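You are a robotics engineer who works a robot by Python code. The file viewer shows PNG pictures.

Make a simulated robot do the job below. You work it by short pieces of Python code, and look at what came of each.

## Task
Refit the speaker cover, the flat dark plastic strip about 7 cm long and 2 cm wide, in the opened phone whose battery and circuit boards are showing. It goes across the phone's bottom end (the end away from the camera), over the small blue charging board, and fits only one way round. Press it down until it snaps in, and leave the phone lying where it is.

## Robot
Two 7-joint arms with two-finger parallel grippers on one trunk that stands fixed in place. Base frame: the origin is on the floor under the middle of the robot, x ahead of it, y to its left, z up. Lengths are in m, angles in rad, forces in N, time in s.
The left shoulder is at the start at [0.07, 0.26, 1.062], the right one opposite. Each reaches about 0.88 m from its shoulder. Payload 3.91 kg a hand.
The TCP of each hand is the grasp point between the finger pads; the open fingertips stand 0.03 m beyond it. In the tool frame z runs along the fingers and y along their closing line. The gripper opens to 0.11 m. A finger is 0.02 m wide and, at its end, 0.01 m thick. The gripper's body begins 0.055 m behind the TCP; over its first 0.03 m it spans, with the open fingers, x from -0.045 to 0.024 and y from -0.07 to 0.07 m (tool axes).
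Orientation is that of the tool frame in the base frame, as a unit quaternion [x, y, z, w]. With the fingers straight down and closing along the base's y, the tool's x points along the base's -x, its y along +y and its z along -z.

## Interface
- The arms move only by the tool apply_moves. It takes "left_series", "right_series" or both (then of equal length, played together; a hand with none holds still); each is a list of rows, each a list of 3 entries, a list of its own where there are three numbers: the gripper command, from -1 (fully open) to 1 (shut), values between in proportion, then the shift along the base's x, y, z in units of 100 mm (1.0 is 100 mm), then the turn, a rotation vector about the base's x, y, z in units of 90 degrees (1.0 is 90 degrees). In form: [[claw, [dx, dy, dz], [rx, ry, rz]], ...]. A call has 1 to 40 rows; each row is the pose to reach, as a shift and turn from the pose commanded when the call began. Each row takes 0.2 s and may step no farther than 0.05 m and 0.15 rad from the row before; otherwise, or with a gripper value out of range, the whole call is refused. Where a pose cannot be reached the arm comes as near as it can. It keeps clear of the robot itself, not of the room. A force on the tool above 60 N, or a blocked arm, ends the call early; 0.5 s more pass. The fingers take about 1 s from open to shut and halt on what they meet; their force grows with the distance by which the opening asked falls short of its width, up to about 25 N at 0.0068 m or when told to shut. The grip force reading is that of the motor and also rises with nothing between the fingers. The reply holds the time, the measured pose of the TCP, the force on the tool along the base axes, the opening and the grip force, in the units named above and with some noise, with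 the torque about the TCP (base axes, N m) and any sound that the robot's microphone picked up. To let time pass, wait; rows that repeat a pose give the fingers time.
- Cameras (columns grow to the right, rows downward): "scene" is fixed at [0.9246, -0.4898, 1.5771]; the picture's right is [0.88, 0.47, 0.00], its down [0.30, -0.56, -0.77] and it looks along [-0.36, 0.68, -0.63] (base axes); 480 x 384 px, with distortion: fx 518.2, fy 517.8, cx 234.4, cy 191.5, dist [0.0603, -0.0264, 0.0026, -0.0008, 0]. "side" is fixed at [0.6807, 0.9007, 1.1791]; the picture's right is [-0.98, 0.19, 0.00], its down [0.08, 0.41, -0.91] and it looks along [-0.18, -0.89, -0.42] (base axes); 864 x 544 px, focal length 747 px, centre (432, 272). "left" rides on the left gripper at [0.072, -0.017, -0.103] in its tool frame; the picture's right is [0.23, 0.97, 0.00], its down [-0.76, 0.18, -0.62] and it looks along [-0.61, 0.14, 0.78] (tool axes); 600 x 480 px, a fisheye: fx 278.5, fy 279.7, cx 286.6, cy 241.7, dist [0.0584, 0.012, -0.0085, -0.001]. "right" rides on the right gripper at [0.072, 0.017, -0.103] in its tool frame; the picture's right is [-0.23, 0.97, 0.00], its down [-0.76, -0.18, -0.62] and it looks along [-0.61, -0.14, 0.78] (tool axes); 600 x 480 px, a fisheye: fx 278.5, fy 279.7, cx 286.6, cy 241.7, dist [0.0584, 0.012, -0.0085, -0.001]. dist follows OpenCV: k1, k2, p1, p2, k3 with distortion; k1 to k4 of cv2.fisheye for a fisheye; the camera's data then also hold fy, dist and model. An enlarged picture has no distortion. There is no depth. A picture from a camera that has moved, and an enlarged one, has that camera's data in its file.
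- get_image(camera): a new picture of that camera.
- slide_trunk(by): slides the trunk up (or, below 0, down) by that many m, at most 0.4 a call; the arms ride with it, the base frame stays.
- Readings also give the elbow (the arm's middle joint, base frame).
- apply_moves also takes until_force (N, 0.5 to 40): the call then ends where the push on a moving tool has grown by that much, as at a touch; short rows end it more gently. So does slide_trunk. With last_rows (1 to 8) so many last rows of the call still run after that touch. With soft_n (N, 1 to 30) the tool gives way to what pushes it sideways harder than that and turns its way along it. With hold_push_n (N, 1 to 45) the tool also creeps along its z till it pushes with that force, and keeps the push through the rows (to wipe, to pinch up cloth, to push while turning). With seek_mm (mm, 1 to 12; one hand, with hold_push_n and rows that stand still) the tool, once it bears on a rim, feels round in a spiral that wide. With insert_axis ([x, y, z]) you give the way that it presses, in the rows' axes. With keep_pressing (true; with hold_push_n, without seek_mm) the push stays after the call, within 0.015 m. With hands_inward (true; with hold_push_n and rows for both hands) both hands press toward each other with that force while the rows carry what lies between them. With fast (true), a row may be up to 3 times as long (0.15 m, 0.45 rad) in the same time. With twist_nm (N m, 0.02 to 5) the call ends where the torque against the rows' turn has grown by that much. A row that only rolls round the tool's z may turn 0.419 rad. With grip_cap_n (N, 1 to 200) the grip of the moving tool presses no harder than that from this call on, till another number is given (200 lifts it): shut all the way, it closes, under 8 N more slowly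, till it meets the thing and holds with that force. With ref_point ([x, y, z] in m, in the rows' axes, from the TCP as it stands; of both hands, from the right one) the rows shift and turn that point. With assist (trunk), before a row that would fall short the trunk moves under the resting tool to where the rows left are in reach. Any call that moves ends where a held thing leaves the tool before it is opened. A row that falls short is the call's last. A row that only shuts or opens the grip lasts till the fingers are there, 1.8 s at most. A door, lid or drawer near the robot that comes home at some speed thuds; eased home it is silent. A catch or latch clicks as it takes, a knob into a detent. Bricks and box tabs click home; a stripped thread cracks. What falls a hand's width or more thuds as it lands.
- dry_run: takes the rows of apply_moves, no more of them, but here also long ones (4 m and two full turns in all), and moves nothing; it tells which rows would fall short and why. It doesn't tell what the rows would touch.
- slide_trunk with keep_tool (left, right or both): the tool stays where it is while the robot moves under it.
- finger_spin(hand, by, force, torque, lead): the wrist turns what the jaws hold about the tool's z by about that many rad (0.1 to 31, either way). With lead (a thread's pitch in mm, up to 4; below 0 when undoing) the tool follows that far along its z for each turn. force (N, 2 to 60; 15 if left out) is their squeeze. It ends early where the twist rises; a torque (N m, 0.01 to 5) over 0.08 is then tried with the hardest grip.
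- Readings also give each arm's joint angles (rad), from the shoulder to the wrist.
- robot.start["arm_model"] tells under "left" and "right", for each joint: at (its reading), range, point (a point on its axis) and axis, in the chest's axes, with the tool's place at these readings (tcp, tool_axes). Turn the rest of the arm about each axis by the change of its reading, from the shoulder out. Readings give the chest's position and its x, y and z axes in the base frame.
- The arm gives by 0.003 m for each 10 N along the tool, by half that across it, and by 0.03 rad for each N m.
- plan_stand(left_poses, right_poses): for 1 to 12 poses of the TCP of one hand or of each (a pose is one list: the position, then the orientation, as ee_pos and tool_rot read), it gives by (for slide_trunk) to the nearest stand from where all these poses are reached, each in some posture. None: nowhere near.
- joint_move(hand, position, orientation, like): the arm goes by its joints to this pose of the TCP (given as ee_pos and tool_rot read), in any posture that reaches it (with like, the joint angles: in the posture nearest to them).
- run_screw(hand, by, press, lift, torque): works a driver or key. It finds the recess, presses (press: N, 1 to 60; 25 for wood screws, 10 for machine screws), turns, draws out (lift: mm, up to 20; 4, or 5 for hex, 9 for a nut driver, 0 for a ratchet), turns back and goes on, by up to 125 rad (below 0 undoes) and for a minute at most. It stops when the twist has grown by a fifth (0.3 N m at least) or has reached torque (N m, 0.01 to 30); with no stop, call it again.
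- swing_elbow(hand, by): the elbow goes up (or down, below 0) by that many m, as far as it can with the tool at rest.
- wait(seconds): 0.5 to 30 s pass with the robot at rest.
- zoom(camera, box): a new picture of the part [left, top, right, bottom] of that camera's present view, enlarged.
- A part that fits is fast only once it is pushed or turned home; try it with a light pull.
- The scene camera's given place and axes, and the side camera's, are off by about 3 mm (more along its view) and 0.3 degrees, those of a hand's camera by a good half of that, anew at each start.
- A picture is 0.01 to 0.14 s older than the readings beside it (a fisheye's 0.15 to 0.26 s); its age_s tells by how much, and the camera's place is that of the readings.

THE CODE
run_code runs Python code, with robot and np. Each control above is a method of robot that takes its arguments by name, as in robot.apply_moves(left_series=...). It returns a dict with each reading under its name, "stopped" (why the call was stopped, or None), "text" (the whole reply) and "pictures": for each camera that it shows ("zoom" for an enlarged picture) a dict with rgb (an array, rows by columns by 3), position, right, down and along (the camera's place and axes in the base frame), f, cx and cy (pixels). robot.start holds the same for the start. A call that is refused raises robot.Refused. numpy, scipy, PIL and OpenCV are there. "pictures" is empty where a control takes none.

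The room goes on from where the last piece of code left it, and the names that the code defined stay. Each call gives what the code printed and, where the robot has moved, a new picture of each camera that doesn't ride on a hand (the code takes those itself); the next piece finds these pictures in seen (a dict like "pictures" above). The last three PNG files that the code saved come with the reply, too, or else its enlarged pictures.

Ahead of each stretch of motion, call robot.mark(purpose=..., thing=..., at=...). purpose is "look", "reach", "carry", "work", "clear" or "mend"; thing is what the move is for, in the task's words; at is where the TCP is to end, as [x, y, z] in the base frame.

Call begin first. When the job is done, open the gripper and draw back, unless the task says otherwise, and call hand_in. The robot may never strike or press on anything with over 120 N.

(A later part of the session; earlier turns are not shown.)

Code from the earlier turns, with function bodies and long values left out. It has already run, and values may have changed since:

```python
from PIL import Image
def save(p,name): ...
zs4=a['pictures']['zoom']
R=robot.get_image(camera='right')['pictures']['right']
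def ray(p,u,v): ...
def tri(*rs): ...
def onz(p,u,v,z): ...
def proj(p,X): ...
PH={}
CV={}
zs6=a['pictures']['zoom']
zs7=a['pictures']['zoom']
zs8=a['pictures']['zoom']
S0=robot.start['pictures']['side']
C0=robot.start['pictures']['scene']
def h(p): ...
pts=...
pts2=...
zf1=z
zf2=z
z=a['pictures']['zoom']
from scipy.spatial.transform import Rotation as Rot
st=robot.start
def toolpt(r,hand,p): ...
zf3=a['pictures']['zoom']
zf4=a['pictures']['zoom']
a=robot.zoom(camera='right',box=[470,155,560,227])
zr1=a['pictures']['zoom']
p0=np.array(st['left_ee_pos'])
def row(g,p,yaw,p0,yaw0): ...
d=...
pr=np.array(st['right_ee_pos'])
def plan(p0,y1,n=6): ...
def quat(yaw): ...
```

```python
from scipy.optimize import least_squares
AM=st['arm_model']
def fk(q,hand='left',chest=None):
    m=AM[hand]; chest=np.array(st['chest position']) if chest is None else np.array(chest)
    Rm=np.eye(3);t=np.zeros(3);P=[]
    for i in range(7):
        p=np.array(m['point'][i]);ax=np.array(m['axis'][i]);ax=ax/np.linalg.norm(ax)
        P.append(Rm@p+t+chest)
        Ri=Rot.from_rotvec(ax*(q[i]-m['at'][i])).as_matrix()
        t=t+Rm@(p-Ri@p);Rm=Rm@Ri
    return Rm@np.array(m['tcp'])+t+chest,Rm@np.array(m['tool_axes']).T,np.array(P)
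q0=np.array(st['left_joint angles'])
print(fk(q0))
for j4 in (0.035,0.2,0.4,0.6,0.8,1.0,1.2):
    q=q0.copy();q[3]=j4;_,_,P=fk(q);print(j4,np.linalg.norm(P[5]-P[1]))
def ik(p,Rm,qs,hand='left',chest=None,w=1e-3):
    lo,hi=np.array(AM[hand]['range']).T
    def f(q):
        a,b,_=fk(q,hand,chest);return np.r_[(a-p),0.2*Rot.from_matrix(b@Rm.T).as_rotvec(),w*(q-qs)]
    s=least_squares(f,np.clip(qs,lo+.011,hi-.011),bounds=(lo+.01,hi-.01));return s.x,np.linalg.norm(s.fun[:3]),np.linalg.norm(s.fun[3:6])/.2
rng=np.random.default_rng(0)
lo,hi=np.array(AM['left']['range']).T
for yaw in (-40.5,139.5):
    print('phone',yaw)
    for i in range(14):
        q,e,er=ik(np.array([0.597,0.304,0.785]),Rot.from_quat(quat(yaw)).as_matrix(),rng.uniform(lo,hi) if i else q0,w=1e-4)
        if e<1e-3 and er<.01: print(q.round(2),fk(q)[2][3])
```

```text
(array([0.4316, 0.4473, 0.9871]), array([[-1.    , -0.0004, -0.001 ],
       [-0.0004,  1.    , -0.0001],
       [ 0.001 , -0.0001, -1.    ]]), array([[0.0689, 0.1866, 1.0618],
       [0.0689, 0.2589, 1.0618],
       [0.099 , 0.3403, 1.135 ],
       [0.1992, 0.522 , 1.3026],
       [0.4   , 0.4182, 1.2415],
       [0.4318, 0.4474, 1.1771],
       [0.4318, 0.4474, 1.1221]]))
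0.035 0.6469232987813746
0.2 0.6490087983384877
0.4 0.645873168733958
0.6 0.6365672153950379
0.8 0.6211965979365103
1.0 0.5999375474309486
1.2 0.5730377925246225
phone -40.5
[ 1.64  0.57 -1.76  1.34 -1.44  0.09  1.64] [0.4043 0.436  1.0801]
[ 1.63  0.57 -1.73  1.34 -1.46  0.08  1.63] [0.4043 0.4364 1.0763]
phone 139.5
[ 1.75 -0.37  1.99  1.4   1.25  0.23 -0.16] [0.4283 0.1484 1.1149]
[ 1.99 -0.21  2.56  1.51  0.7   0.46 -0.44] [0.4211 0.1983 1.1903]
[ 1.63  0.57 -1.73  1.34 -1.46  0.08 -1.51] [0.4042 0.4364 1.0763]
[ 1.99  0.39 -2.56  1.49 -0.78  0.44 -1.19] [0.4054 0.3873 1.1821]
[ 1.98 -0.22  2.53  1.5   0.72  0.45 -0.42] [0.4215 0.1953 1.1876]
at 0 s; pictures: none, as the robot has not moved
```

```python
cc=np.mean([CV[k] for k in CV],0);pc=np.mean([PH[k] for k in PH],0);print(cc,pc)
def Rtool(yaw,lean):
    # tool z leans toward direction 'yaw' (the tool's -x), about the closing axis
    return (Rot.from_euler('z',yaw,degrees=True)*Rot.from_euler('y',-lean,degrees=True)*Rot.from_quat([0,1,0,0]))
def tcp_for(corner,yaw,lean):
    return np.array(corner)-Rtool(yaw,lean).apply([0.01,0,0.03])
def U(a): return np.array([np.cos(np.radians(a)),np.sin(np.radians(a)),0])
ch0=np.array(st['chest position'])
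import time;t=time.time()
seeds={'out':np.array([1.7,0.1,-2.4,0.7,-0.8,1.0,2.0]),'in':np.array([1.7,-0.2,2.4,0.7,0.8,1.0,-2.5]),'down':np.array([1.2,-0.1,0,0.6,0,-1.7,0.5])}
for dz in (0,-0.06,-0.12):
  for lean in (0,4,8,12,16,20):
    s=f'{dz} {lean} '
    for n,sd in seeds.items():
        q,e,er=ik(tcp_for(cc-0.009*U(45)-[0,0,.002],45,lean),Rtool(45,lean).as_matrix(),sd,chest=ch0+[0,0,dz],w=1e-4)
        s+=f'| {n} {e*1000:.1f} {er:.3f} '+(str(q.round(2)) if e<1e-3 else '')
    print(s)
print(time.time()-t)
```

```text
[0.7524 0.1549 0.7537] [0.5974 0.3036 0.754 ]
0 0 | out 22.7 0.128 | in 18.0 0.119 | down 3.6 0.017 
0 4 | out 18.9 0.107 | in 12.5 0.082 | down 0.0 0.000 [ 1.29 -0.17 -0.11  0.31  0.14 -1.57  0.84]
0 8 | out 15.3 0.088 | in 7.1 0.047 | down 0.0 0.000 [ 1.2  -0.17 -0.21  0.51  0.21 -1.64  0.81]
0 12 | out 11.9 0.070 | in 1.7 0.011 | down 0.0 0.000 [ 1.15 -0.15 -0.29  0.63  0.24 -1.67  0.82]
0 16 | out 8.8 0.053 | in 0.0 0.000 [ 1.69 -0.32  2.56  0.61  0.59  0.86 -1.57]| down 0.0 0.000 [ 1.11 -0.14 -0.38  0.72  0.26 -1.68  0.85]
0 20 | out 0.0 0.000 [ 1.47 -0.16 -0.73  0.04 -0.99 -1.08  2.07]| in 0.0 0.000 [ 1.67 -0.39  2.35  0.63  0.72  0.74 -1.41]| down 0.0 0.000 [ 1.07 -0.12 -0.46  0.79  0.27 -1.69  0.88]
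-0.06 0 | out 20.9 0.126 | in 18.2 0.125 | down 0.9 0.004 [ 1.44 -0.15 -0.02  0.18  0.   -1.62  0.93]
-0.06 4 | out 17.2 0.104 | in 12.9 0.088 | down 0.0 0.000 [ 1.32 -0.16 -0.13  0.45  0.18 -1.74  0.8 ]
-0.06 8 | out 13.7 0.084 | in 7.6 0.052 | down 0.0 0.000 [ 1.25 -0.16 -0.22  0.6   0.21 -1.78  0.81]
-0.06 12 | out 10.5 0.064 | in 2.3 0.016 | down 0.0 0.000 [ 1.21 -0.14 -0.3   0.7   0.22 -1.8   0.83]
-0.06 16 | out 7.4 0.045 | in 0.0 0.000 [ 1.79 -0.32  2.56  0.64  0.69  0.9  -1.52]| down 0.0 0.000 [ 1.17 -0.13 -0.38  0.79  0.22 -1.81  0.86]
-0.06 20 | out 4.5 0.028 | in 0.0 0.000 [ 1.77 -0.39  2.34  0.65  0.84  0.78 -1.36]| down 0.0 0.000 [ 1.14 -0.11 -0.45  0.86  0.23 -1.81  0.9 ]
-0.12 0 | out 21.9 0.138 | in 20.7 0.145 | down 0.9 0.004 [ 1.53 -0.15 -0.01  0.18  0.   -1.71  0.93]
-0.12 4 | out 18.3 0.116 | in 15.5 0.109 | down 0.0 0.000 [ 1.41 -0.16 -0.13  0.45  0.18 -1.83  0.8 ]
-0.12 8 | out 14.8 0.095 | in 10.2 0.072 | down 0.0 0.000 [ 1.34 -0.16 -0.21  0.6   0.19 -1.87  0.81]
-0.12 12 | out 11.5 0.074 | in 5.0 0.035 | down 0.0 0.000 [ 1.3  -0.14 -0.29  0.71  0.19 -1.89  0.84]
-0.12 16 | out 8.4 0.053 | in 0.0 0.000 [ 1.83 -0.26  2.55  0.47  0.91  1.03 -1.34]| down 0.0 0.000 [ 1.26 -0.13 -0.36  0.79  0.19 -1.9   0.87]
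-0.12 20 | out 5.4 0.034 | in 0.0 0.000 [ 1.93 -0.38  2.56  0.75  0.66  0.91 -1.57]| down 0.0 0.000 [ 1.23 -0.11 -0.43  0.87  0.19 -1.91  0.9 ]
1.9326238632202148
at 0 s; pictures: none, as the robot has not moved
```

```python
lampH=np.array([0.5885,0.488,0.965])
print('bend',tri(ray(S0,365,300),ray(C0,396,69)),'neck',tri(ray(S0,420,307),ray(C0,322,110)))
def simpath(qa,qb,chest=None,n=13):
    pa=fk(qa,chest=chest)[0];pb=fk(qb,chest=chest)[0]
    for t in np.linspace(0,1,n):
        p,Rm,P=fk(qa+(qb-qa)*t,chest=chest)
        s=np.clip((p-pa)@(pb-pa)/((pb-pa)@(pb-pa)),0,1);dev=np.linalg.norm(p-pa-s*(pb-pa))
        print(round(t,2),'tcp',p.round(3),'z',Rm[:,2].round(2),'wr',P[5].round(2),'el',P[3].round(2),'dev',round(dev,3),'lamp',round(min(np.linalg.norm(p-k*Rm[:,2]-lampH) for k in np.linspace(-.03,.19,12)),3))
qd,e,er=ik(tcp_for(cc-0.009*U(45)+[0,0,.06],45,6),Rtool(45,6).as_matrix(),seeds['down'],w=1e-4);print(qd,e)
simpath(q0,qd)
for dz in (0,0.05,0.1,0.15,0.2):
    q=qd.copy();print('dz',dz)
    for t in np.linspace(0,1,5):
        yaw=45-85.5*t
        q,e,er=ik(tcp_for(cc+(pc-cc)*t-0.009*U(yaw)+[0,0,.02],yaw,6),Rtool(yaw,6).as_matrix(),q,chest=ch0+[0,0,dz],w=1e-3)
        print('  ',t,q.round(2),round(e*1000,1),round(er,3),fk(q,chest=ch0+[0,0,dz])[2][3].round(3))
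```

```text
bend (array([0.6947, 0.6593, 1.0445]), [np.float64(0.03853316829287034), np.float64(0.038533168292870255)]) neck (array([0.6133, 0.5139, 0.9719]), [np.float64(0.0020754667075249104), np.float64(0.0020754667075248176)])
[ 1.285  -0.1617 -0.1785  0.5333  0.1994 -1.7664  0.7995] 3.659055927231836e-08
0.0 tcp [0.432 0.447 0.987] z [-0. -0. -1.] wr [0.43 0.45 1.18] el [0.2  0.52 1.3 ] dev 0.0 lamp 0.162
0.08 tcp [0.489 0.505 1.015] z [ 0.38 -0.08 -0.92] wr [0.42 0.52 1.19] el [0.15 0.57 1.26] dev 0.086 lamp 0.092
0.17 tcp [0.529 0.579 1.044] z [ 0.68 -0.06 -0.73] wr [0.4  0.59 1.18] el [0.11 0.61 1.2 ] dev 0.173 lamp 0.112
0.25 tcp [0.551 0.66  1.056] z [ 0.86  0.05 -0.51] wr [0.39 0.65 1.15] el [0.1  0.63 1.13] dev 0.253 lamp 0.189
0.33 tcp [0.562 0.735 1.039] z [ 0.91  0.22 -0.34] wr [0.39 0.69 1.1 ] el [0.1  0.64 1.05] dev 0.32 lamp 0.259
0.42 tcp [0.574 0.788 0.991] z [ 0.87  0.4  -0.28] wr [0.41 0.71 1.04] el [0.13 0.62 0.98] dev 0.369 lamp 0.284
0.5 tcp [0.598 0.803 0.921] z [ 0.78  0.52 -0.33] wr [0.45 0.7  0.98] el [0.17 0.6  0.92] dev 0.399 lamp 0.258
0.58 tcp [0.637 0.773 0.846] z [ 0.68  0.56 -0.47] wr [0.51 0.67 0.93] el [0.23 0.55 0.88] dev 0.41 lamp 0.198
0.67 tcp [0.687 0.697 0.785] z [ 0.58  0.51 -0.63] wr [0.58 0.6  0.91] el [0.29 0.5  0.86] dev 0.403 lamp 0.128
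0.75 tcp [0.736 0.583 0.753] z [ 0.48  0.39 -0.78] wr [0.64 0.51 0.9 ] el [0.35 0.43 0.87] dev 0.356 lamp 0.087
0.83 tcp [0.77  0.443 0.755] z [ 0.36  0.25 -0.9 ] wr [0.7  0.4  0.93] el [0.4  0.35 0.89] dev 0.267 lamp 0.151
0.92 tcp [0.777 0.295 0.789] z [ 0.22  0.13 -0.97] wr [0.73 0.27 0.97] el [0.43 0.27 0.93] dev 0.144 lamp 0.262
1.0 tcp [0.751 0.153 0.845] z [ 0.07  0.07 -0.99] wr [0.74 0.14 1.03] el [0.44 0.19 0.99] dev 0.0 lamp 0.376
dz 0
   0.0 [ 1.25 -0.16 -0.17  0.48  0.19 -1.68  0.81] 0.0 0.0 [0.432 0.192 0.972]
   0.25 [ 1.01 -0.08 -0.12  1.01  0.01 -1.93  0.54] 0.0 0.0 [0.404 0.226 0.887]
   0.5 [ 0.87 -0.03 -0.04  1.27 -0.   -2.    0.09] 12.9 0.045 [0.379 0.244 0.843]
   0.75 [ 0.74 -0.01  0.05  1.49 -0.   -2.   -0.37] 28.5 0.14 [0.347 0.258 0.804]
   1.0 [ 0.63  0.01  0.15  1.68 -0.   -2.   -0.83] 39.4 0.232 [0.316 0.267 0.773]
dz 0.05
   0.0 [ 1.25 -0.17 -0.14  0.32  0.13 -1.52  0.86] 0.0 0.0 [0.432 0.19  1.023]
   0.25 [ 0.96 -0.08 -0.09  0.96 -0.08 -1.82  0.61] 0.0 0.0 [0.395 0.227 0.919]
   0.5 [ 0.82 -0.06  0.07  1.23 -0.26 -1.96  0.27] 0.0 0.0 [0.367 0.237 0.877]
   0.75 [ 0.7  -0.01  0.05  1.44 -0.   -2.   -0.37] 10.9 0.05 [0.337 0.258 0.843]
   1.0 [ 0.59  0.01  0.15  1.61 -0.   -2.   -0.84] 23.8 0.132 [0.306 0.267 0.815]
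dz 0.1
   0.0 [ 1.24 -0.16 -0.15  0.18  0.   -1.35  0.99] 4.5 0.02 [0.432 0.194 1.07 ]
   0.25 [ 0.93 -0.06 -0.07  0.84 -0.29 -1.69  0.79] 0.0 0.0 [0.39  0.233 0.961]
   0.5 [ 0.79 -0.06  0.13  1.13 -0.52 -1.84  0.48] 0.0 0.0 [0.359 0.241 0.918]
   0.75 [ 0.71 -0.1   0.37  1.32 -0.7  -1.98  0.08] 0.0 0.0 [0.338 0.232 0.895]
   1.0 [ 0.57  0.01  0.16  1.53 -0.01 -2.   -0.85] 6.0 0.031 [0.3   0.267 0.86 ]
dz 0.15
   0.0 [ 1.17 -0.16 -0.16  0.18  0.   -1.24  0.99] 12.4 0.054 [0.424 0.195 1.093]
   0.25 [ 0.93 -0.05 -0.12  0.69 -0.32 -1.53  0.84] 0.0 0.0 [0.391 0.238 1.011]
   0.5 [ 0.77 -0.01  0.08  1.   -0.61 -1.69  0.59] 0.0 0.0 [0.355 0.256 0.962]
   0.75 [ 0.69 -0.05  0.34  1.19 -0.85 -1.83  0.24] 0.0 0.0 [0.331 0.251 0.937]
   1.0 [ 0.66 -0.11  0.62  1.33 -1.02 -1.98 -0.21] 0.0 0.0 [0.319 0.234 0.928]
dz 0.2
   0.0 [ 1.1  -0.15 -0.17  0.18  0.   -1.13  1.  ] 23.0 0.094 [0.415 0.197 1.118]
   0.25 [ 1.16 -0.06 -0.3   0.04 -0.4  -1.07  0.96] 0.0 0.0 [0.426 0.226 1.138]
   0.5 [ 0.92  0.12 -0.27  0.61 -1.03 -1.25  1.14] 0.0 0.0 [0.387 0.297 1.058]
   0.75 [ 0.85  0.23 -0.24  0.78 -1.38 -1.2   1.06] 0.0 0.0 [0.367 0.336 1.04 ]
   1.0 [ 0.68  0.03  0.52  1.01 -1.46 -1.77  0.3 ] 0.0 0.0 [0.328 0.287 0.986]
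at 0 s; pictures: none, as the robot has not moved
```

```python
from scipy.optimize import minimize
print('lamp knee',tri(ray(S0,365,302),ray(C0,349,90)),'bend',tri(ray(S0,205,500),ray(C0,397,69)),'base',onz(C0,385,143,0.775))
def seg(a,b,n,r): return [np.r_[np.array(a)+(np.array(b)-np.array(a))*t,r] for t in np.linspace(0,1,n)]
def spheres(q,hand='left',chest=None):
    p,Rm,P=fk(q,hand,chest)
    T=lambda v:p+Rm@np.array(v)
    S=seg(P[2],P[3],4,.06)+seg(P[3],P[4],5,.05)+seg(P[5],T([0,0,-.12]),2,.05)+seg(T([-.01,-.045,-.085]),T([-.01,.045,-.085]),2,.045)+[np.r_[T([.075,-.017 if hand=='left' else .017,-.108]),.03]]
    for s in(-1,1): S+=seg(T([0,s*.06,-.04]),T([0,s*.06,.025]),3,.015)
    return np.array(S),p,Rm
LAMP=np.array([[.5885,.488,.965,.04]]+seg([.613,.514,.972],[.645,.555,1.01],3,.012)+seg([.645,.555,1.01],[.725,.66,1.0],5,.012)+seg([.725,.66,1.0],[.725,.66,.76],8,.012))
RA=spheres(np.array(st['right_joint angles']),'right')[0]
def clr(A,B): return (np.linalg.norm(A[:,None,:3]-B[None,:,:3],axis=2)-A[:,None,3]-B[None,:,3]).min()
def tableclr(A):
    over=((A[:,:3]-[.57,.25,0])@U(47))>-A[:,3]-.03
    return (A[over,2]-A[over,3]-.78).min() if over.any() else 1
def bodyclr(A):
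    A=A[2:];d=np.maximum(np.abs(A[:,:2]-[0,0])-[.14,.16],0);return (np.linalg.norm(d,axis=1)-A[:,3]).min()
def evalseg(qa,qb,n=11):
    out=[];ps=[];Rs=[]
    for t in np.linspace(0,1,n):
        S,p,Rm=spheres(qa+(qb-qa)*t);ps.append(p);Rs.append(Rm);out.append([clr(S,LAMP),clr(S,RA),tableclr(S),bodyclr(S)])
    ps=np.array(ps);pa,pb=ps[0],ps[-1];s=np.clip((ps-pa)@(pb-pa)/((pb-pa)@(pb-pa)+1e-9),0,1)
    dev=np.linalg.norm(ps-pa-s[:,None]*(pb-pa),axis=1).max();sink=min(pa[2],pb[2])-ps[:,2].min()
    rot=sum(Rot.from_matrix(Rs[i+1]@Rs[i].T).magnitude() for i in range(n-1))
    return np.array(out),np.linalg.norm(np.diff(ps,axis=0),axis=1).sum(),dev,sink,rot
def cost(qv):
    c=0
    for a,b in ((q0,qv),(qv,qd)):
        o,l,dev,sink,rot=evalseg(a,b,9)
        c+=l+0.05*rot+300*(np.maximum(0,np.array([.085,.05,.015,.04])-o)**2).sum()+300*max(0,dev-.12)**2+300*max(0,sink-.02)**2
    return c
best=[]
t=time.time()
for s in ([0.3,0.6,-0.3,1.9,-0.5,-0.9,1.3],[0.5,1.0,-0.8,1.9,-1,-0.3,1.8],[0.6,0.1,-0.1,1.8,-0.2,-1.5,1.0]):
    r=minimize(cost,np.array(s),method='L-BFGS-B',bounds=list(zip(lo+.15,hi-.15)),options=dict(maxiter=40,maxfun=500));best.append((r.fun,r.x));print(r.fun,r.x.round(2),time.time()-t)
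qv=min(best,key=lambda x:x[0])[1]
for a,b in ((q0,qv),(qv,qd)):
    o,l,dev,sink,rot=evalseg(a,b,21);print(o.min(0),l,dev,sink,rot);simpath(a,b,n=7)
```

```text
lamp knee (array([0.6522, 0.5689, 1.0065]), [np.float64(0.003274427618349948), np.float64(0.0032744276183494857)]) bend (array([0.721 , 0.7066, 1.013 ]), [np.float64(0.005460820157314256), np.float64(0.005460820157313991)]) base [0.73   0.7525 0.775 ]
1.3073064231468865 [ 1.12  0.13  0.79  1.98 -1.32 -1.16  1.37] 3.563375234603882
1.4863475500183598 [ 1.49  1.26 -1.11  1.82 -0.33 -1.35 -0.42] 6.619920015335083
1.9008207537737118 [ 0.29  0.49 -0.3   2.36 -0.43 -1.21  0.79] 10.654402732849121
[0.0713 0.1865 0.0296 0.1853] 0.3821178704752358 0.12018642106841676 0.0 2.104603034101849
0.0 tcp [0.432 0.447 0.987] z [-0. -0. -1.] wr [0.43 0.45 1.18] el [0.2  0.52 1.3 ] dev 0.0 lamp 0.162
0.17 tcp [0.467 0.496 1.031] z [ 0.47 -0.11 -0.87] wr [0.38 0.52 1.2 ] el [0.12 0.6  1.22] dev 0.043 lamp 0.114
0.33 tcp [0.493 0.539 1.076] z [ 0.82 -0.12 -0.56] wr [0.34 0.56 1.18] el [0.09 0.64 1.09] dev 0.083 lamp 0.127
0.5 tcp [0.514 0.571 1.111] z [ 0.98 -0.04 -0.21] wr [0.33 0.58 1.15] el [0.13 0.62 0.97] dev 0.113 lamp 0.168
0.67 tcp [0.54  0.58  1.134] z [1.   0.08 0.05] wr [0.35 0.57 1.12] el [0.22 0.56 0.89] dev 0.118 lamp 0.196
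0.83 tcp [0.578 0.55  1.156] z [0.97 0.17 0.17] wr [0.39 0.52 1.12] el [0.33 0.46 0.87] dev 0.084 lamp 0.199
1.0 tcp [0.617 0.471 1.196] z [0.97 0.16 0.19] wr [0.43 0.44 1.16] el [0.41 0.33 0.92] dev 0.0 lamp 0.223
[0.0822 0.0381 0.0247 0.1544] 0.5817699692226996 0.12968615940741487 0.0 1.8162147783901899
0.0 tcp [0.617 0.471 1.196] z [0.97 0.16 0.19] wr [0.43 0.44 1.16] el [0.41 0.33 0.92] dev 0.0 lamp 0.223
0.17 tcp [0.697 0.42  1.174] z [ 1.    0.04 -0.01] wr [0.51 0.41 1.18] el [0.42 0.31 0.93] dev 0.067 lamp 0.223
0.33 tcp [0.763 0.352 1.129] z [ 0.96 -0.07 -0.26] wr [0.58 0.36 1.18] el [0.43 0.29 0.94] dev 0.114 lamp 0.241
0.5 tcp [0.804 0.279 1.063] z [ 0.84 -0.13 -0.53] wr [0.65 0.3  1.16] el [0.43 0.26 0.95] dev 0.13 lamp 0.275
0.67 tcp [0.813 0.215 0.986] z [ 0.62 -0.13 -0.77] wr [0.69 0.24 1.13] el [0.44 0.24 0.96] dev 0.111 lamp 0.316
0.83 tcp [0.793 0.171 0.909] z [ 0.36 -0.05 -0.93] wr [0.72 0.18 1.09] el [0.44 0.22 0.98] dev 0.064 lamp 0.354
1.0 tcp [0.751 0.153 0.845] z [ 0.07  0.07 -0.99] wr [0.74 0.14 1.03] el [0.44 0.19 0.99] dev 0.0 lamp 0.376
at 0 s; pictures: none, as the robot has not moved
```

```python
LAMP=np.array([[.5885,.488,.965,.04]]+seg([.613,.514,.972],[.652,.569,1.007],3,.012)+seg([.652,.569,1.007],[.725,.71,1.013],5,.012)+seg([.725,.71,1.013],[.73,.75,.76],8,.012))
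best=[]
t=time.time()
S=[[1.3,0.6,-1.5,1.9,-1.3,0,2.0],[1.0,1.2,-1.2,2.2,-1.3,0,2.0],[0.5,1.5,-0.6,2.3,-1.3,0,2.0],[1.5,0.8,-1.8,2.1,-1.2,0.2,2.0],[1.8,0.8,-2.0,2.0,-1.2,0.2,2.0]]
for s in S+[np.array(S[0])+rng.normal(0,.4,7) for _ in range(4)]:
    r=minimize(cost,np.clip(s,lo+.1,hi-.1),method='L-BFGS-B',bounds=list(zip(lo+.1,hi-.1)),options=dict(maxiter=60,maxfun=700));best.append((r.fun,r.x));print(round(r.fun,3),r.x.round(2),fk(r.x)[0])
qv=min(best,key=lambda x:x[0])[1]
for a,b in ((q0,qv),(qv,qd)):
    o,l,dev,sink,rot=evalseg(a,b,21);print(o.min(0),l,dev,sink,rot);simpath(a,b,n=7)
```

```text
1.47 [ 1.47  1.25 -1.11  1.85 -0.36 -1.45 -0.62] [0.5966 0.6154 1.1601]
1.47 [ 1.47  1.25 -1.11  1.85 -0.36 -1.45 -0.62] [0.5966 0.6154 1.1601]
1.299 [ 1.09  0.09  0.8   1.99 -1.33 -1.07  1.6 ] [0.6251 0.4408 1.1853]
2.901 [ 0.71  0.65 -0.46  2.01 -1.22  0.43  1.83] [0.4303 0.1072 0.8915]
1.47 [ 1.47  1.25 -1.11  1.85 -0.36 -1.45 -0.62] [0.5966 0.6154 1.1601]
17.4 [ 1.21  0.53 -1.89  2.13 -1.37 -0.16  2.21] [0.2732 0.2195 0.6202]
1.47 [ 1.47  1.25 -1.11  1.85 -0.36 -1.45 -0.62] [0.5966 0.6154 1.1601]
2.032 [ 0.73  0.65 -0.43  2.06 -1.37 -0.01  0.09] [0.4806 0.1331 0.8465]
1.44 [ 0.66  0.82 -0.93  2.41 -0.14 -1.91  1.21] [0.4999 0.3087 0.8435]
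[0.0714 0.1708 0.0173 0.1755] 0.3789621319134512 0.12142023771971071 0.0 2.1699468770995085
0.0 tcp [0.432 0.447 0.987] z [-0. -0. -1.] wr [0.43 0.45 1.18] el [0.2  0.52 1.3 ] dev 0.0 lamp 0.162
0.17 tcp [0.465 0.493 1.027] z [ 0.46 -0.13 -0.88] wr [0.38 0.52 1.19] el [0.12 0.6  1.21] dev 0.047 lamp 0.116
0.33 tcp [0.491 0.532 1.065] z [ 0.8  -0.16 -0.58] wr [0.34 0.56 1.18] el [0.09 0.64 1.09] dev 0.088 lamp 0.118
0.5 tcp [0.514 0.559 1.096] z [ 0.97 -0.1  -0.23] wr [0.33 0.58 1.14] el [0.13 0.62 0.96] dev 0.116 lamp 0.148
0.67 tcp [0.545 0.561 1.118] z [ 1.   -0.    0.04] wr [0.35 0.56 1.11] el [0.22 0.55 0.88] dev 0.118 lamp 0.171
0.83 tcp [0.586 0.525 1.142] z [0.98 0.08 0.19] wr [0.4  0.51 1.11] el [0.33 0.45 0.86] dev 0.083 lamp 0.178
1.0 tcp [0.625 0.441 1.185] z [0.97 0.07 0.23] wr [0.44 0.43 1.14] el [0.41 0.31 0.91] dev 0.0 lamp 0.213
[0.0806 0.0381 0.0247 0.1544] 0.5601254217700933 0.1310106811466614 0.0 1.8280345246969467
0.0 tcp [0.625 0.441 1.185] z [0.97 0.07 0.23] wr [0.44 0.43 1.14] el [0.41 0.31 0.91] dev 0.0 lamp 0.213
0.17 tcp [0.703 0.394 1.168] z [ 1.   -0.03  0.04] wr [0.51 0.4  1.16] el [0.42 0.29 0.92] dev 0.067 lamp 0.218
0.33 tcp [0.768 0.331 1.125] z [ 0.97 -0.12 -0.22] wr [0.58 0.35 1.17] el [0.43 0.27 0.93] dev 0.115 lamp 0.24
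0.5 tcp [0.808 0.261 1.06 ] z [ 0.85 -0.17 -0.5 ] wr [0.65 0.29 1.15] el [0.43 0.25 0.95] dev 0.131 lamp 0.277
0.67 tcp [0.816 0.202 0.983] z [ 0.64 -0.15 -0.75] wr [0.69 0.23 1.13] el [0.43 0.23 0.96] dev 0.112 lamp 0.321
0.83 tcp [0.794 0.165 0.907] z [ 0.37 -0.06 -0.93] wr [0.72 0.18 1.08] el [0.44 0.21 0.97] dev 0.064 lamp 0.357
1.0 tcp [0.751 0.153 0.845] z [ 0.07  0.07 -0.99] wr [0.74 0.14 1.03] el [0.44 0.19 0.99] dev 0.0 lamp 0.376
at 0 s; pictures: none, as the robot has not moved
```

```python
def cost2(x):
    qs=[q0,x[:7],x[7:],qd];c=0
    for a,b in zip(qs[:-1],qs[1:]):
        o,l,dev,sink,rot=evalseg(a,b,7)
        c+=l+0.08*rot+0.02*np.linalg.norm(b-a)+300*(np.maximum(0,np.array([.085,.04,.015,.04])-o)**2).sum()+300*max(0,dev-.08)**2+300*max(0,sink-.02)**2
    return c
best2=[];t=time.time()
for s in ([-0.2,1.5,0.1,2.2,-1.3,0.1,2.2, 0.7,0.5,-0.4,1.9,-1.2,-0.6,1.5],[0.1,1.4,-0.2,2.3,-1.2,-0.5,2.2, 0.66,0.6,-0.8,2.1,-0.2,-1.8,1.2],[0.3,1.6,-0.4,2.2,-1.3,0.1,2.2, 1.4,0.6,-1.4,1.6,-1.3,-0.1,1.7]):
    r=minimize(cost2,np.array(s),method='L-BFGS-B',bounds=list(zip(lo+.1,hi-.1))*2,options=dict(maxiter=100,maxfun=1800));best2.append((r.fun,r.x));print(round(r.fun,3),r.x.round(2),time.time()-t)
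x=min(best2,key=lambda x:x[0])[1];qs=[q0,x[:7],x[7:],qd]
for a,b in zip(qs[:-1],qs[1:]):
    o,l,dev,sink,rot=evalseg(a,b,21);print(o.min(0),l,dev,sink,rot);simpath(a,b,n=6)
```

```text
1.136 [ 0.69  1.56  0.03  2.41 -1.22 -0.22  1.99  0.87  0.33 -0.09  2.13 -1.08
 -1.69  1.17] 18.53966498374939
1.133 [ 0.54  1.53  0.2   2.41 -1.28 -0.28  2.08  0.87  0.34 -0.1   2.18 -0.9
 -1.75  1.  ] 37.259469509124756
1.147 [ 0.83  1.4   0.1   2.41 -1.35  0.    2.3   0.87  0.13 -0.01  2.07 -1.26
 -1.56  1.7 ] 54.59746813774109
[0.0843 0.2563 0.1671 0.2425] 0.1300873149359921 0.043539501098950245 0.0 1.1800384036299465
0.0 tcp [0.432 0.447 0.987] z [-0. -0. -1.] wr [0.43 0.45 1.18] el [0.2  0.52 1.3 ] dev 0.0 lamp 0.162
0.2 tcp [0.426 0.476 1.   ] z [ 0.21  0.   -0.98] wr [0.39 0.48 1.19] el [0.14 0.56 1.28] dev 0.029 lamp 0.157
0.4 tcp [0.426 0.49  1.01 ] z [ 0.42 -0.   -0.91] wr [0.35 0.49 1.18] el [0.1  0.6  1.23] dev 0.042 lamp 0.151
0.6 tcp [0.434 0.491 1.021] z [ 0.61 -0.01 -0.79] wr [0.32 0.49 1.17] el [0.08 0.62 1.18] dev 0.041 lamp 0.14
0.8 tcp [0.447 0.479 1.04 ] z [ 0.78 -0.03 -0.63] wr [0.3  0.48 1.16] el [0.08 0.63 1.12] dev 0.026 lamp 0.131
1.0 tcp [0.461 0.456 1.071] z [ 0.91 -0.06 -0.41] wr [0.29 0.47 1.15] el [0.1  0.64 1.07] dev 0.0 lamp 0.141
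[0.0809 0.1126 0.0145 0.1854] 0.23349703900218347 0.052718191893361195 0.0 0.8730891318205576
0.0 tcp [0.461 0.456 1.071] z [ 0.91 -0.06 -0.41] wr [0.29 0.47 1.15] el [0.1  0.64 1.07] dev 0.0 lamp 0.141
0.2 tcp [0.511 0.448 1.085] z [ 0.98 -0.03 -0.18] wr [0.32 0.45 1.12] el [0.15 0.62 1.  ] dev 0.029 lamp 0.131
0.4 tcp [0.551 0.437 1.093] z [ 1.    0.06 -0.02] wr [0.36 0.43 1.1 ] el [0.21 0.59 0.94] dev 0.048 lamp 0.137
0.6 tcp [0.583 0.417 1.093] z [0.98 0.19 0.03] wr [0.4  0.38 1.09] el [0.27 0.53 0.89] dev 0.052 lamp 0.145
0.8 tcp [0.606 0.381 1.085] z [ 0.95  0.31 -0.01] wr [0.43 0.32 1.09] el [0.32 0.46 0.86] dev 0.037 lamp 0.16
1.0 tcp [0.616 0.326 1.075] z [ 0.92  0.37 -0.14] wr [0.44 0.26 1.1 ] el [0.36 0.38 0.85] dev 0.0 lamp 0.192
[0.0979 0.0381 0.0145 0.1544] 0.3677738273377479 0.07929792023779479 0.0 1.4929841546362754
0.0 tcp [0.616 0.326 1.075] z [ 0.92  0.37 -0.14] wr [0.44 0.26 1.1 ] el [0.36 0.38 0.85] dev 0.0 lamp 0.192
0.2 tcp [0.687 0.314 1.04 ] z [ 0.85  0.33 -0.42] wr [0.53 0.25 1.12] el [0.39 0.34 0.87] dev 0.05 lamp 0.214
0.4 tcp [0.74  0.286 0.995] z [ 0.71  0.24 -0.66] wr [0.6  0.24 1.12] el [0.41 0.31 0.9 ] dev 0.076 lamp 0.252
0.6 tcp [0.77  0.244 0.944] z [ 0.53  0.15 -0.84] wr [0.67 0.22 1.1 ] el [0.42 0.27 0.92] dev 0.075 lamp 0.295
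0.8 tcp [0.774 0.197 0.892] z [ 0.31  0.09 -0.95] wr [0.72 0.18 1.07] el [0.43 0.23 0.95] dev 0.049 lamp 0.338
1.0 tcp [0.751 0.153 0.845] z [ 0.07  0.07 -0.99] wr [0.74 0.14 1.03] el [0.44 0.19 0.99] dev 0.0 lamp 0.376
at 0 s; pictures: none, as the robot has not moved
```

```python
CORR={'side':np.zeros(6),'scene':np.zeros(6)}
def cam(p,name,c=None):
    c=CORR[name] if c is None else c
    r=Rot.from_rotvec(c[3:]);q=dict(p);q['position']=np.array(p['position'])+c[:3]
    for k in('right','down','along'):q[k]=r.apply(p[k])
    return q
known=[('side',zf1,toolpt(st,'left',[-.01,-.055,.03]),(179,240)),('side',zf1,toolpt(st,'left',[.01,-.055,.03]),(267,233)),
('scene',zf2,toolpt(st,'left',[-.01,.055,.03]),h((583,378))),('scene',zf2,toolpt(st,'left',[.01,.055,.03]),h((495,357))),
('side',zf3,toolpt(st,'right',[-.01,-.055,.03]),(304,310)),('side',zf3,toolpt(st,'right',[.01,-.055,.03]),(403,305)),
('scene',zf4,toolpt(st,'right',[-.01,.055,.03]),h((727,311))),('scene',zf4,toolpt(st,'right',[.01,.055,.03]),h((643,280)))]
pairs=[(zs4,s,zs8,h(c)) for k,(s,c) in pts.items() if k!='batt corner']+[(zs6,s,zs7,h(c)) for k,(s,c) in pts2.items()]
def res(x):
    c={'side':x[:6],'scene':x[6:]};r=[]
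    for n,p,X,uv in known:
        o,d=ray(cam(p,n,c[n]),*uv);r+=list(np.cross(X-o,d)/.0006)
    for p1,s,p2,cc_ in pairs:
        o1,d1=ray(cam(p1,'side',c['side']),*s);o2,d2=ray(cam(p2,'scene',c['scene']),*cc_);n=np.cross(d1,d2);r.append((o2-o1)@n/np.linalg.norm(n)/.0005)
    return np.r_[r,x/np.tile([.003]*3+[.005]*3,2)]
s=least_squares(res,np.zeros(12));CORR['side']=s.x[:6];CORR['scene']=s.x[6:];print(s.x,s.fun.round(1))
for k in 'ABCD': PH[k],e=tri(ray(cam(zs4,'side'),*pts[k][0]),ray(cam(zs8,'scene'),*h(pts[k][1])));print(k,PH[k],e[0])
for k in 'abcd': CV[k],e=tri(ray(cam(zs6,'side'),*pts2[k][0]),ray(cam(zs7,'scene'),*h(pts2[k][1])));print(k,CV[k],e[0])
cc=np.mean([CV[k] for k in CV],0);pc=np.mean([PH[k] for k in PH],0)
ang=lambda v:np.degrees(np.arctan2(v[1],v[0]))
yc=ang(CV['a']+CV['c']-CV['b']-CV['d']);yp=ang(PH['A']+PH['C']-PH['B']-PH['D']);print(cc,yc,pc,yp)
def loc(X,c,y): d=X-c;return np.array([d@U(y),d@U(y+90),d[2]])*1000
for n,uv in dict(tab1=(521,278),tab2=(308,332),in1=(530,284),in2=(300,345),out1=(435,490),out2=(200,545),out3=(850,378),red1=(673,440),red2=(725,430),enda=(900,352),endd=(62,410)).items(): print(n,loc(onz(cam(zs7,'scene'),*h(uv),cc[2]),cc,yc))
print('edge',onz(S0,150,279,.75),onz(S0,800,520,.75))
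for uv in[(258,430),(260,457),(357,378),(357,403),(600,232),(601,256)]:
    o,d=ray(cam(zs6,'side'),*uv);n=U(yc+90);X=o+d*((cc+n*.0085-o)@n)/(d@n);print(uv,loc(X,cc,yc))
def cost(qv):
    c=0
    for a,b in ((q0,qv),(qv,qd)):
        o,l,dev,sink,rot=evalseg(a,b,11)
        c+=l+0.05*rot+1000*(np.maximum(0,np.array([.07,.035,.01,.04])-o)**2).sum()+300*max(0,dev-.15)**2+300*max(0,sink-.02)**2
    return c
for s_ in (x[7:],[0.66,0.82,-0.93,2.41,-0.14,-1.91,1.21],[0.9,.5,0.3,2.4,-1.3,-1.2,1.4]):
    r=minimize(cost,np.clip(s_,lo+.1,hi-.1),method='L-BFGS-B',bounds=list(zip(lo+.1,hi-.1)),options=dict(maxiter=60,maxfun=700));print(round(r.fun,3),r.x.round(2),fk(r.x)[0])
    for a,b in ((q0,r.x),(r.x,qd)):
        o,l,dev,sink,rot=evalseg(a,b,21);print('   ',o.min(0),l,dev,sink,rot)
```

```text
[-0.0012 -0.001  -0.0009  0.0012  0.0022  0.0002 -0.0016 -0.0021  0.0007
  0.0022  0.0028  0.0008] [-0.1  0.3 -0.6 -0.1  0.1 -0.1  0.1  0.  -0.  -0.5 -0.5 -0.3  0.   0.
 -0.1 -0.  -0.1  0.5  0.3  0.3  0.1 -0.  -0.2 -0.1 -0.2  0.1 -0.  -0.2
 -0.2 -0.9  0.3 -0.2 -0.2  0.2 -0.3 -0.2  0.1  0.2 -0.3  0.2 -0.2  0.3
  0.2  0.1  0.6  0.1 -0.4 -0.3 -0.3  0.2  0.4  0.  -0.5 -0.7  0.2  0.4
  0.6  0.2]
A [0.6143 0.2801 0.7549] 4.711725138756462e-05
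B [0.5656 0.3214 0.755 ] 1.258697571718607e-05
C [0.6228 0.2885 0.7549] 7.94873966491214e-07
D [0.5727 0.3314 0.7549] 3.8614490893152895e-05
a [0.7755 0.1755 0.7535] 8.421696396701412e-05
b [0.7304 0.1303 0.7534] 5.896697038000642e-05
c [0.7676 0.1846 0.7535] 5.4953618133134204e-05
d [0.7211 0.138  0.7535] 8.272091529151403e-05
[0.7487 0.1571 0.7535] 45.08506454136435 [0.5938 0.3054 0.7549] -40.45212367968054
tab1 [7.2158 8.3882 0.    ]
tab2 [-11.8937   8.3716   0.    ]
in1 [7.6766 7.5922 0.    ]
in2 [-13.0525   7.3205   0.    ]
out1 [-8.3092 -9.6251  0.    ]
out2 [-28.7949  -9.1364  -0.    ]
out3 [28.938  -9.0998  0.    ]
red1 [ 12.3737 -10.658   -0.    ]
red2 [ 16.8744 -10.9713   0.    ]
enda [34.0197 -7.8563  0.    ]
endd [-34.3706   6.8632   0.    ]
edge [ 0.8745 -0.052   0.75  ] [0.3061 0.5121 0.75  ]
(258, 430) [29.5461  8.5    -0.7876]
(260, 457) [29.7339  8.5    -3.6795]
(357, 378) [17.2252  8.5    -1.3053]
(357, 403) [17.6042  8.5    -3.9035]
(600, 232) [-14.5562   8.5     -0.6661]
(601, 256) [-14.3395   8.5     -3.2946]
0.968 [ 0.62  0.85 -0.8   2.41 -0.43 -1.82  1.95] [0.5114 0.3239 0.8607]
    [0.0699 0.1256 0.0121 0.1797] 0.402343191009041 0.14877915104108913 0.020444816966836754 1.4323155605055047
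    [0.068  0.0381 0.0087 0.1544] 0.42777561450528645 0.14224902063740708 0.0 1.3290255003290468
0.945 [ 0.64  0.82 -0.84  2.41 -0.25 -1.89  1.33] [0.5103 0.3198 0.8658]
    [0.0692 0.1135 0.0142 0.1812] 0.3899760993011547 0.142961385561865 0.010885171527465376 1.3834564778485365
    [0.0685 0.0381 0.0091 0.1544] 0.42074756222129484 0.1380355687465556 0.0 1.3343176515614052
1.074 [ 0.96  0.2   0.79  2.18 -1.37 -1.1   1.42] [0.572  0.4785 1.1611]
    [0.0679 0.2226 0.0069 0.1796] 0.28652035596345027 0.07710699224254991 0.0 2.074298778284475
    [0.0683 0.0381 0.0247 0.1544] 0.589282889792372 0.1359685007447641 0.0 1.9007576151188292
at 0 s; pictures: none, as the robot has not moved
```

```python
v1,v2=qs[1],qs[2]
def fl(v): return [float(a) for a in v]
def pose_of(q,chest=None):
    p,Rm,_=fk(q,chest=chest);return fl(p),fl(Rot.from_matrix(Rm).as_quat())
LEAN=6
gc=cc+U(yc)*(-0.0023-0.01)+U(yc+90)*(-0.0006)   # low corner of the pads, in plan
hover=tcp_for(gc+[0,0,.05],yc,LEAN)
robot.mark(purpose='reach',thing='speaker cover',at=fl(hover))
p,o=pose_of(v1)
r=robot.joint_move(hand='left',position=p,orientation=o,like=fl(v1));print(r['text']);print(v1)
if r['stopped'] is None and np.abs(np.array(r['left_joint angles'])-v1).max()<0.15:
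    p,o=pose_of(v2,r['chest position'])
    r=robot.joint_move(hand='left',position=p,orientation=o,like=fl(v2));print(r['text']);print(v2)
```

```text
time_s: 2.7
left_ee_pos: [0.4608, 0.4562, 1.0703]
left_tool_rot: [0.126, 0.831, 0.048, 0.539]
left_wrist_force: [-0.8, -0.1, -0.2]
left_moment: [-0.05, 0.02, -0.02]
left_width: 0.11
left_finger_force: 0.1
left_joint angles: [0.67, 1.7, -0.112, 2.412, -1.028, -0.3, 2.07]
left_elbow: [0.0654, 0.6365, 1.1176]
right_ee_pos: [0.4575, 0.0153, 0.9552]
right_tool_rot: [0.0, 1.0, -0.001, 0.0]
right_wrist_force: [0.1, 0.7, -0.8]
right_moment: [-0.01, 0.03, -0.06]
right_width: 0.11
right_finger_force: 0.0
right_joint angles: [2.168, -0.031, -1.84, 1.7, -1.203, 0.555, -2.96]
right_elbow: [0.3874, -0.2175, 1.268]
trunk travel left (down, up): [-0.572, 0.368]
chest position: [-0.0008, 0.001, 1.0607]
chest axes: [[1.0, 0.0, 0.0], [0.0, 1.0, -0.0003], [0.0, 0.0003, 1.0]]
[ 0.5375  1.5257  0.2014  2.4133 -1.2805 -0.2838  2.0801]
at 3 s; pictures: scene, side
```

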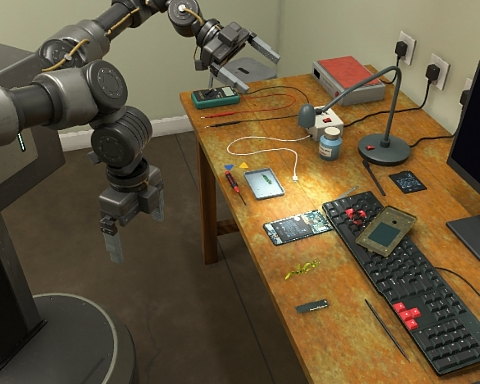

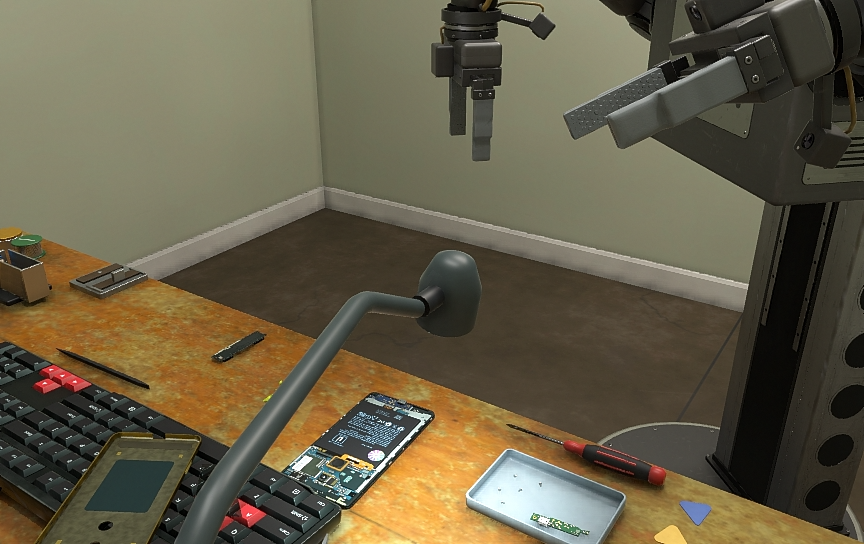

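```python
q1=np.array(r['left_joint angles'])
qd,e,er=ik(hover,Rtool(yc,LEAN).as_matrix(),seeds['down'],w=1e-4);print(qd,e)
def nullvars(q,amps=(-.5,0,.5)):
    p,Rm,_=fk(q);J=np.zeros((6,7))
    for i in range(7):
        d=q.copy();d[i]+=1e-5;a,b,_=fk(d);J[:,i]=np.r_[a-p,Rot.from_matrix(b@Rm.T).as_rotvec()]/1e-5
    n=np.linalg.svd(J)[2][-1]
    return [ik(p,Rm,q+a*n,w=1e-4)[0] for a in amps]
def cost(qv):
    c=0
    for a,b in ((q1,qv),(qv,qd)):
        o,l,dev,sink,rot=evalseg(a,b,11)
        c+=l+0.05*rot+1000*(np.maximum(0,np.array([.088,.035,.03,.04])-o[1:-1])**2).sum()+1000*max(0,.03-o[:,2].min())**2+300*max(0,dev-.09)**2+300*max(0,sink-.02)**2
    return c
rr=minimize(cost,v2,method='L-BFGS-B',bounds=list(zip(lo+.15,hi-.15)),options=dict(maxiter=60,maxfun=700));v2b=rr.x;print(v2b,fk(v2b)[0],fk(v2b)[1][:,2])
for vv in (v2,v2b):
  for v in nullvars(vv):
    print(v.round(2),fk(v)[2][3])
    for a,b in ((q1,v),(v,qd)):
        o,l,dev,sink,rot=evalseg(a,b,21);print('   ',o.min(0),round(l,3),round(dev,3),round(sink,3))
print(evalseg(q1,qd,21)[0].min(0),evalseg(q1,qd,21)[1:])
```

```text
[ 1.237  -0.1562 -0.1949  0.6058  0.2083 -1.7919  0.7995] 1.835593867823444e-08
[ 0.9049  0.4122 -0.2281  2.201  -0.8539 -1.8571  1.1474] [0.6037 0.331  1.0786] [ 0.8812  0.4582 -0.1164]
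[ 0.89  0.13  0.13  2.17 -1.28 -1.78  1.07] [0.3788 0.3133 0.8492]
    [0.0844 0.1126 0.0092 0.1562] 0.238 0.058 0.0
    [0.1011 0.0449 0.0092 0.1517] 0.361 0.067 0.0
[ 0.87  0.34 -0.1   2.18 -0.9  -1.75  1.  ] [0.3628 0.3806 0.8545]
    [0.0853 0.1126 0.0145 0.1854] 0.234 0.053 0.0
    [0.097  0.0449 0.0145 0.1517] 0.368 0.076 0.0
[ 0.9   0.52 -0.35  2.19 -0.52 -1.74  0.93] [0.3491 0.438  0.8785]
    [0.0863 0.1126 0.0385 0.2161] 0.235 0.054 0.0
    [0.0917 0.0449 0.0145 0.1517] 0.391 0.095 0.0
[ 0.89  0.2   0.02  2.19 -1.22 -1.88  1.19] [0.3769 0.3351 0.8532]
    [0.0863 0.1024 0.0132 0.1666] 0.226 0.056 0.0
    [0.0943 0.0449 0.0132 0.1517] 0.368 0.065 0.0
[ 0.9   0.41 -0.23  2.2  -0.85 -1.86  1.15] [0.3625 0.4041 0.8697]
    [0.0869 0.1024 0.0297 0.1999] 0.224 0.054 0.0
    [0.0879 0.0449 0.0145 0.1517] 0.382 0.08 0.0
[ 0.98  0.6  -0.5   2.21 -0.5  -1.84  1.1 ] [0.3502 0.4598 0.9046]
    [0.0877 0.1024 0.0646 0.2313] 0.226 0.055 0.0
    [0.086  0.0449 0.0145 0.1517] 0.407 0.1 0.0
[-0.0166  0.0449  0.0145  0.1517] (np.float64(0.8973840955181605), np.float64(0.2871693100099423), np.float64(0.0), 2.650751333692662)
at 3 s; pictures: none, as the robot has not moved
```

```python
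p,o=pose_of(v2b,r['chest position'])
r=robot.joint_move(hand='left',position=p,orientation=o,like=fl(v2b))
def show(r):
    print(r['stopped'],'|',' | '.join(l for l in r['text'].split('\n') if not l.startswith(('right_','chest axes','trunk travel'))))
show(r)
CMD={'p':np.array(p),'R':Rot.from_quat(o)}
def gw(w): return float(np.clip(1-2*w/0.11,-1,1))
def mkrow(g,p,R): return [float(g),fl((np.array(p)-CMD['p'])*10),fl((R*CMD['R'].inv()).as_rotvec()/(np.pi/2))]
from scipy.spatial.transform import Slerp
def path_rows(p1,R1,g0,g1,n,ctrl=None):
    sl=Slerp([0,1],Rot.concatenate([CMD['R'],R1]));pa=CMD['p'];ctrl=(pa+p1)/2 if ctrl is None else np.array(ctrl);rows=[]
    for t in np.linspace(0,1,n+1)[1:]:
        s=0.5*t+0.5*(3*t*t-2*t**3)
        rows.append(mkrow(g0+(g1-g0)*t,(1-s)**2*pa+2*s*(1-s)*ctrl+s*s*np.array(p1),sl(s)))
    return rows
rows=path_rows(hover,Rtool(yc,LEAN),-1,gw(.036),16,ctrl=[0.80,0.27,0.98])
print(robot.dry_run(left_series=rows)['text'])
q2=np.array(r['left_joint angles']);o_,l,dev,sink,rot=evalseg(q2,qd,21);print(o_.min(0),l,dev,sink);simpath(q2,qd,n=5)
```

```text
None | time_s: 5.4 | left_ee_pos: [0.6045, 0.3331, 1.0772] | left_tool_rot: [-0.119, 0.737, 0.208, 0.632] | left_wrist_force: [-0.7, 0.9, 0.2] | left_moment: [-0.01, 0.0, -0.01] | left_width: 0.11 | left_finger_force: 0.1 | left_joint angles: [1.531, 0.876, -1.496, 2.211, 0.417, -1.841, 0.958] | left_elbow: [0.338, 0.532, 1.0503] | chest position: [-0.0002, 0.0007, 1.062]
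every row is in reach
[0.0968 0.0449 0.0145 0.1517] 0.504774912642275 0.1439520339292268 0.0
0.0 tcp [0.603 0.331 1.079] z [ 0.88  0.46 -0.11] wr [0.44 0.24 1.1 ] el [0.33 0.53 1.05] dev 0.0 lamp 0.185
0.25 tcp [0.685 0.316 1.132] z [ 0.82  0.55 -0.18] wr [0.53 0.21 1.17] el [0.39 0.45 1.04] dev 0.099 lamp 0.255
0.5 tcp [0.748 0.309 1.113] z [ 0.71  0.55 -0.45] wr [0.61 0.21 1.2 ] el [0.43 0.37 1.01] dev 0.142 lamp 0.277
0.75 tcp [0.782 0.269 1.001] z [ 0.48  0.37 -0.79] wr [0.69 0.2  1.15] el [0.44 0.28 0.99] dev 0.12 lamp 0.294
1.0 tcp [0.745 0.153 0.834] z [ 0.07  0.07 -0.99] wr [0.73 0.14 1.02] el [0.43 0.19 0.97] dev 0.0 lamp 0.375
at 5 s; pictures: scene, side
```

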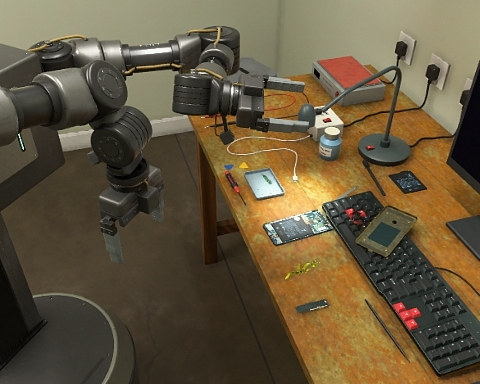

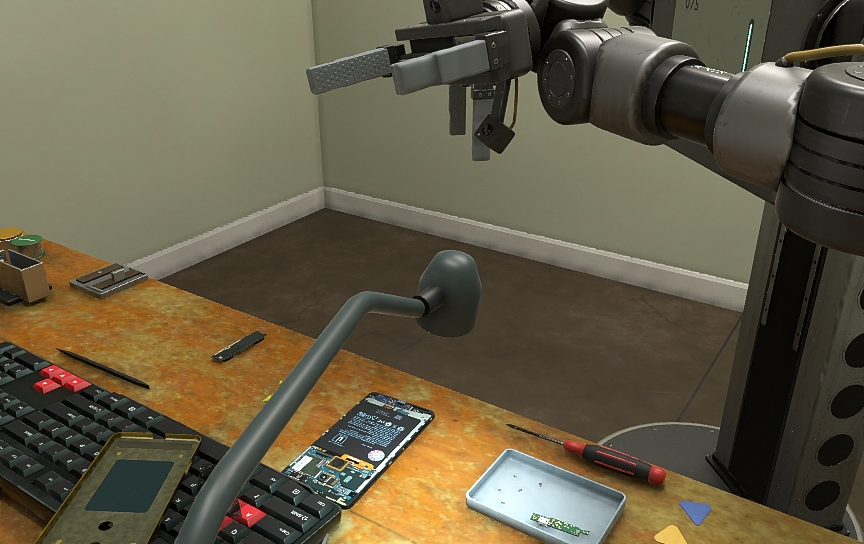

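```python
def grasp_pt(c,y): return c+U(y)*(-0.0023-0.01)+U(y+90)*(-0.0006)
for ln in (0,2,4,6,9):
    hv=tcp_for(gc+[0,0,.04],yc,ln)
    rows=path_rows(hv,Rtool(yc,ln),-1,gw(.036),16,ctrl=[0.76,0.26,0.97])
    rows+=[mkrow(0,tcp_for(gc+[0,0,-.002],yc,ln),Rtool(yc,ln)),mkrow(0,tcp_for(gc+[0,0,.03],yc,ln),Rtool(yc,ln))]
    print(ln,robot.dry_run(left_series=rows)['text'])
    for t in (.25,.5,.75,1):
        y=yc+(yp-yc)*t;rows.append(mkrow(0,tcp_for(grasp_pt(cc+(pc-cc)*t,y)+[0,0,.04],y,ln),Rtool(y,ln)))
    rows.append(mkrow(0,tcp_for(grasp_pt(pc,yp),yp,ln),Rtool(yp,ln)))
    print('   ',robot.dry_run(left_series=rows)['text'])
```

```text
0 every row is in reach
    left hand would fall short: row 20, 21, 22, 23 (row 20: joint 5 at its end (1 is at the shoulder); short by 0.034 m and 0.262 rad; another posture of the arm reaches the last pose; with assist the robot looks for a place from which the rows are in reach)
2 every row is in reach
    left hand would fall short: row 20, 21, 22, 23 (row 20: joint 5 at its end (1 is at the shoulder); short by 0.045 m and 0.332 rad; another posture of the arm reaches the last pose; with assist the robot looks for a place from which the rows are in reach)
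4 every row is in reach
    left hand would fall short: row 20, 21, 22, 23 (row 20: joint 5, 6 at its end (1 is at the shoulder); short by 0.048 m and 0.332 rad; another posture of the arm reaches the last pose; with assist the robot looks for a place from which the rows are in reach)
6 every row is in reach
    left hand would fall short: row 20, 21, 22, 23 (row 20: joint 6 at its end (1 is at the shoulder); short by 0.052 m and 0.349 rad; another posture of the arm reaches the last pose; with assist the robot looks for a place from which the rows are in reach)
9 every row is in reach
    left hand would fall short: row 20, 21, 22, 23 (row 20: joint 6 at its end (1 is at the shoulder); short by 0.046 m and 0.314 rad; another posture of the arm reaches the last pose; with assist the robot looks for a place from which the rows are in reach)
at 5 s; pictures: scene, side
```

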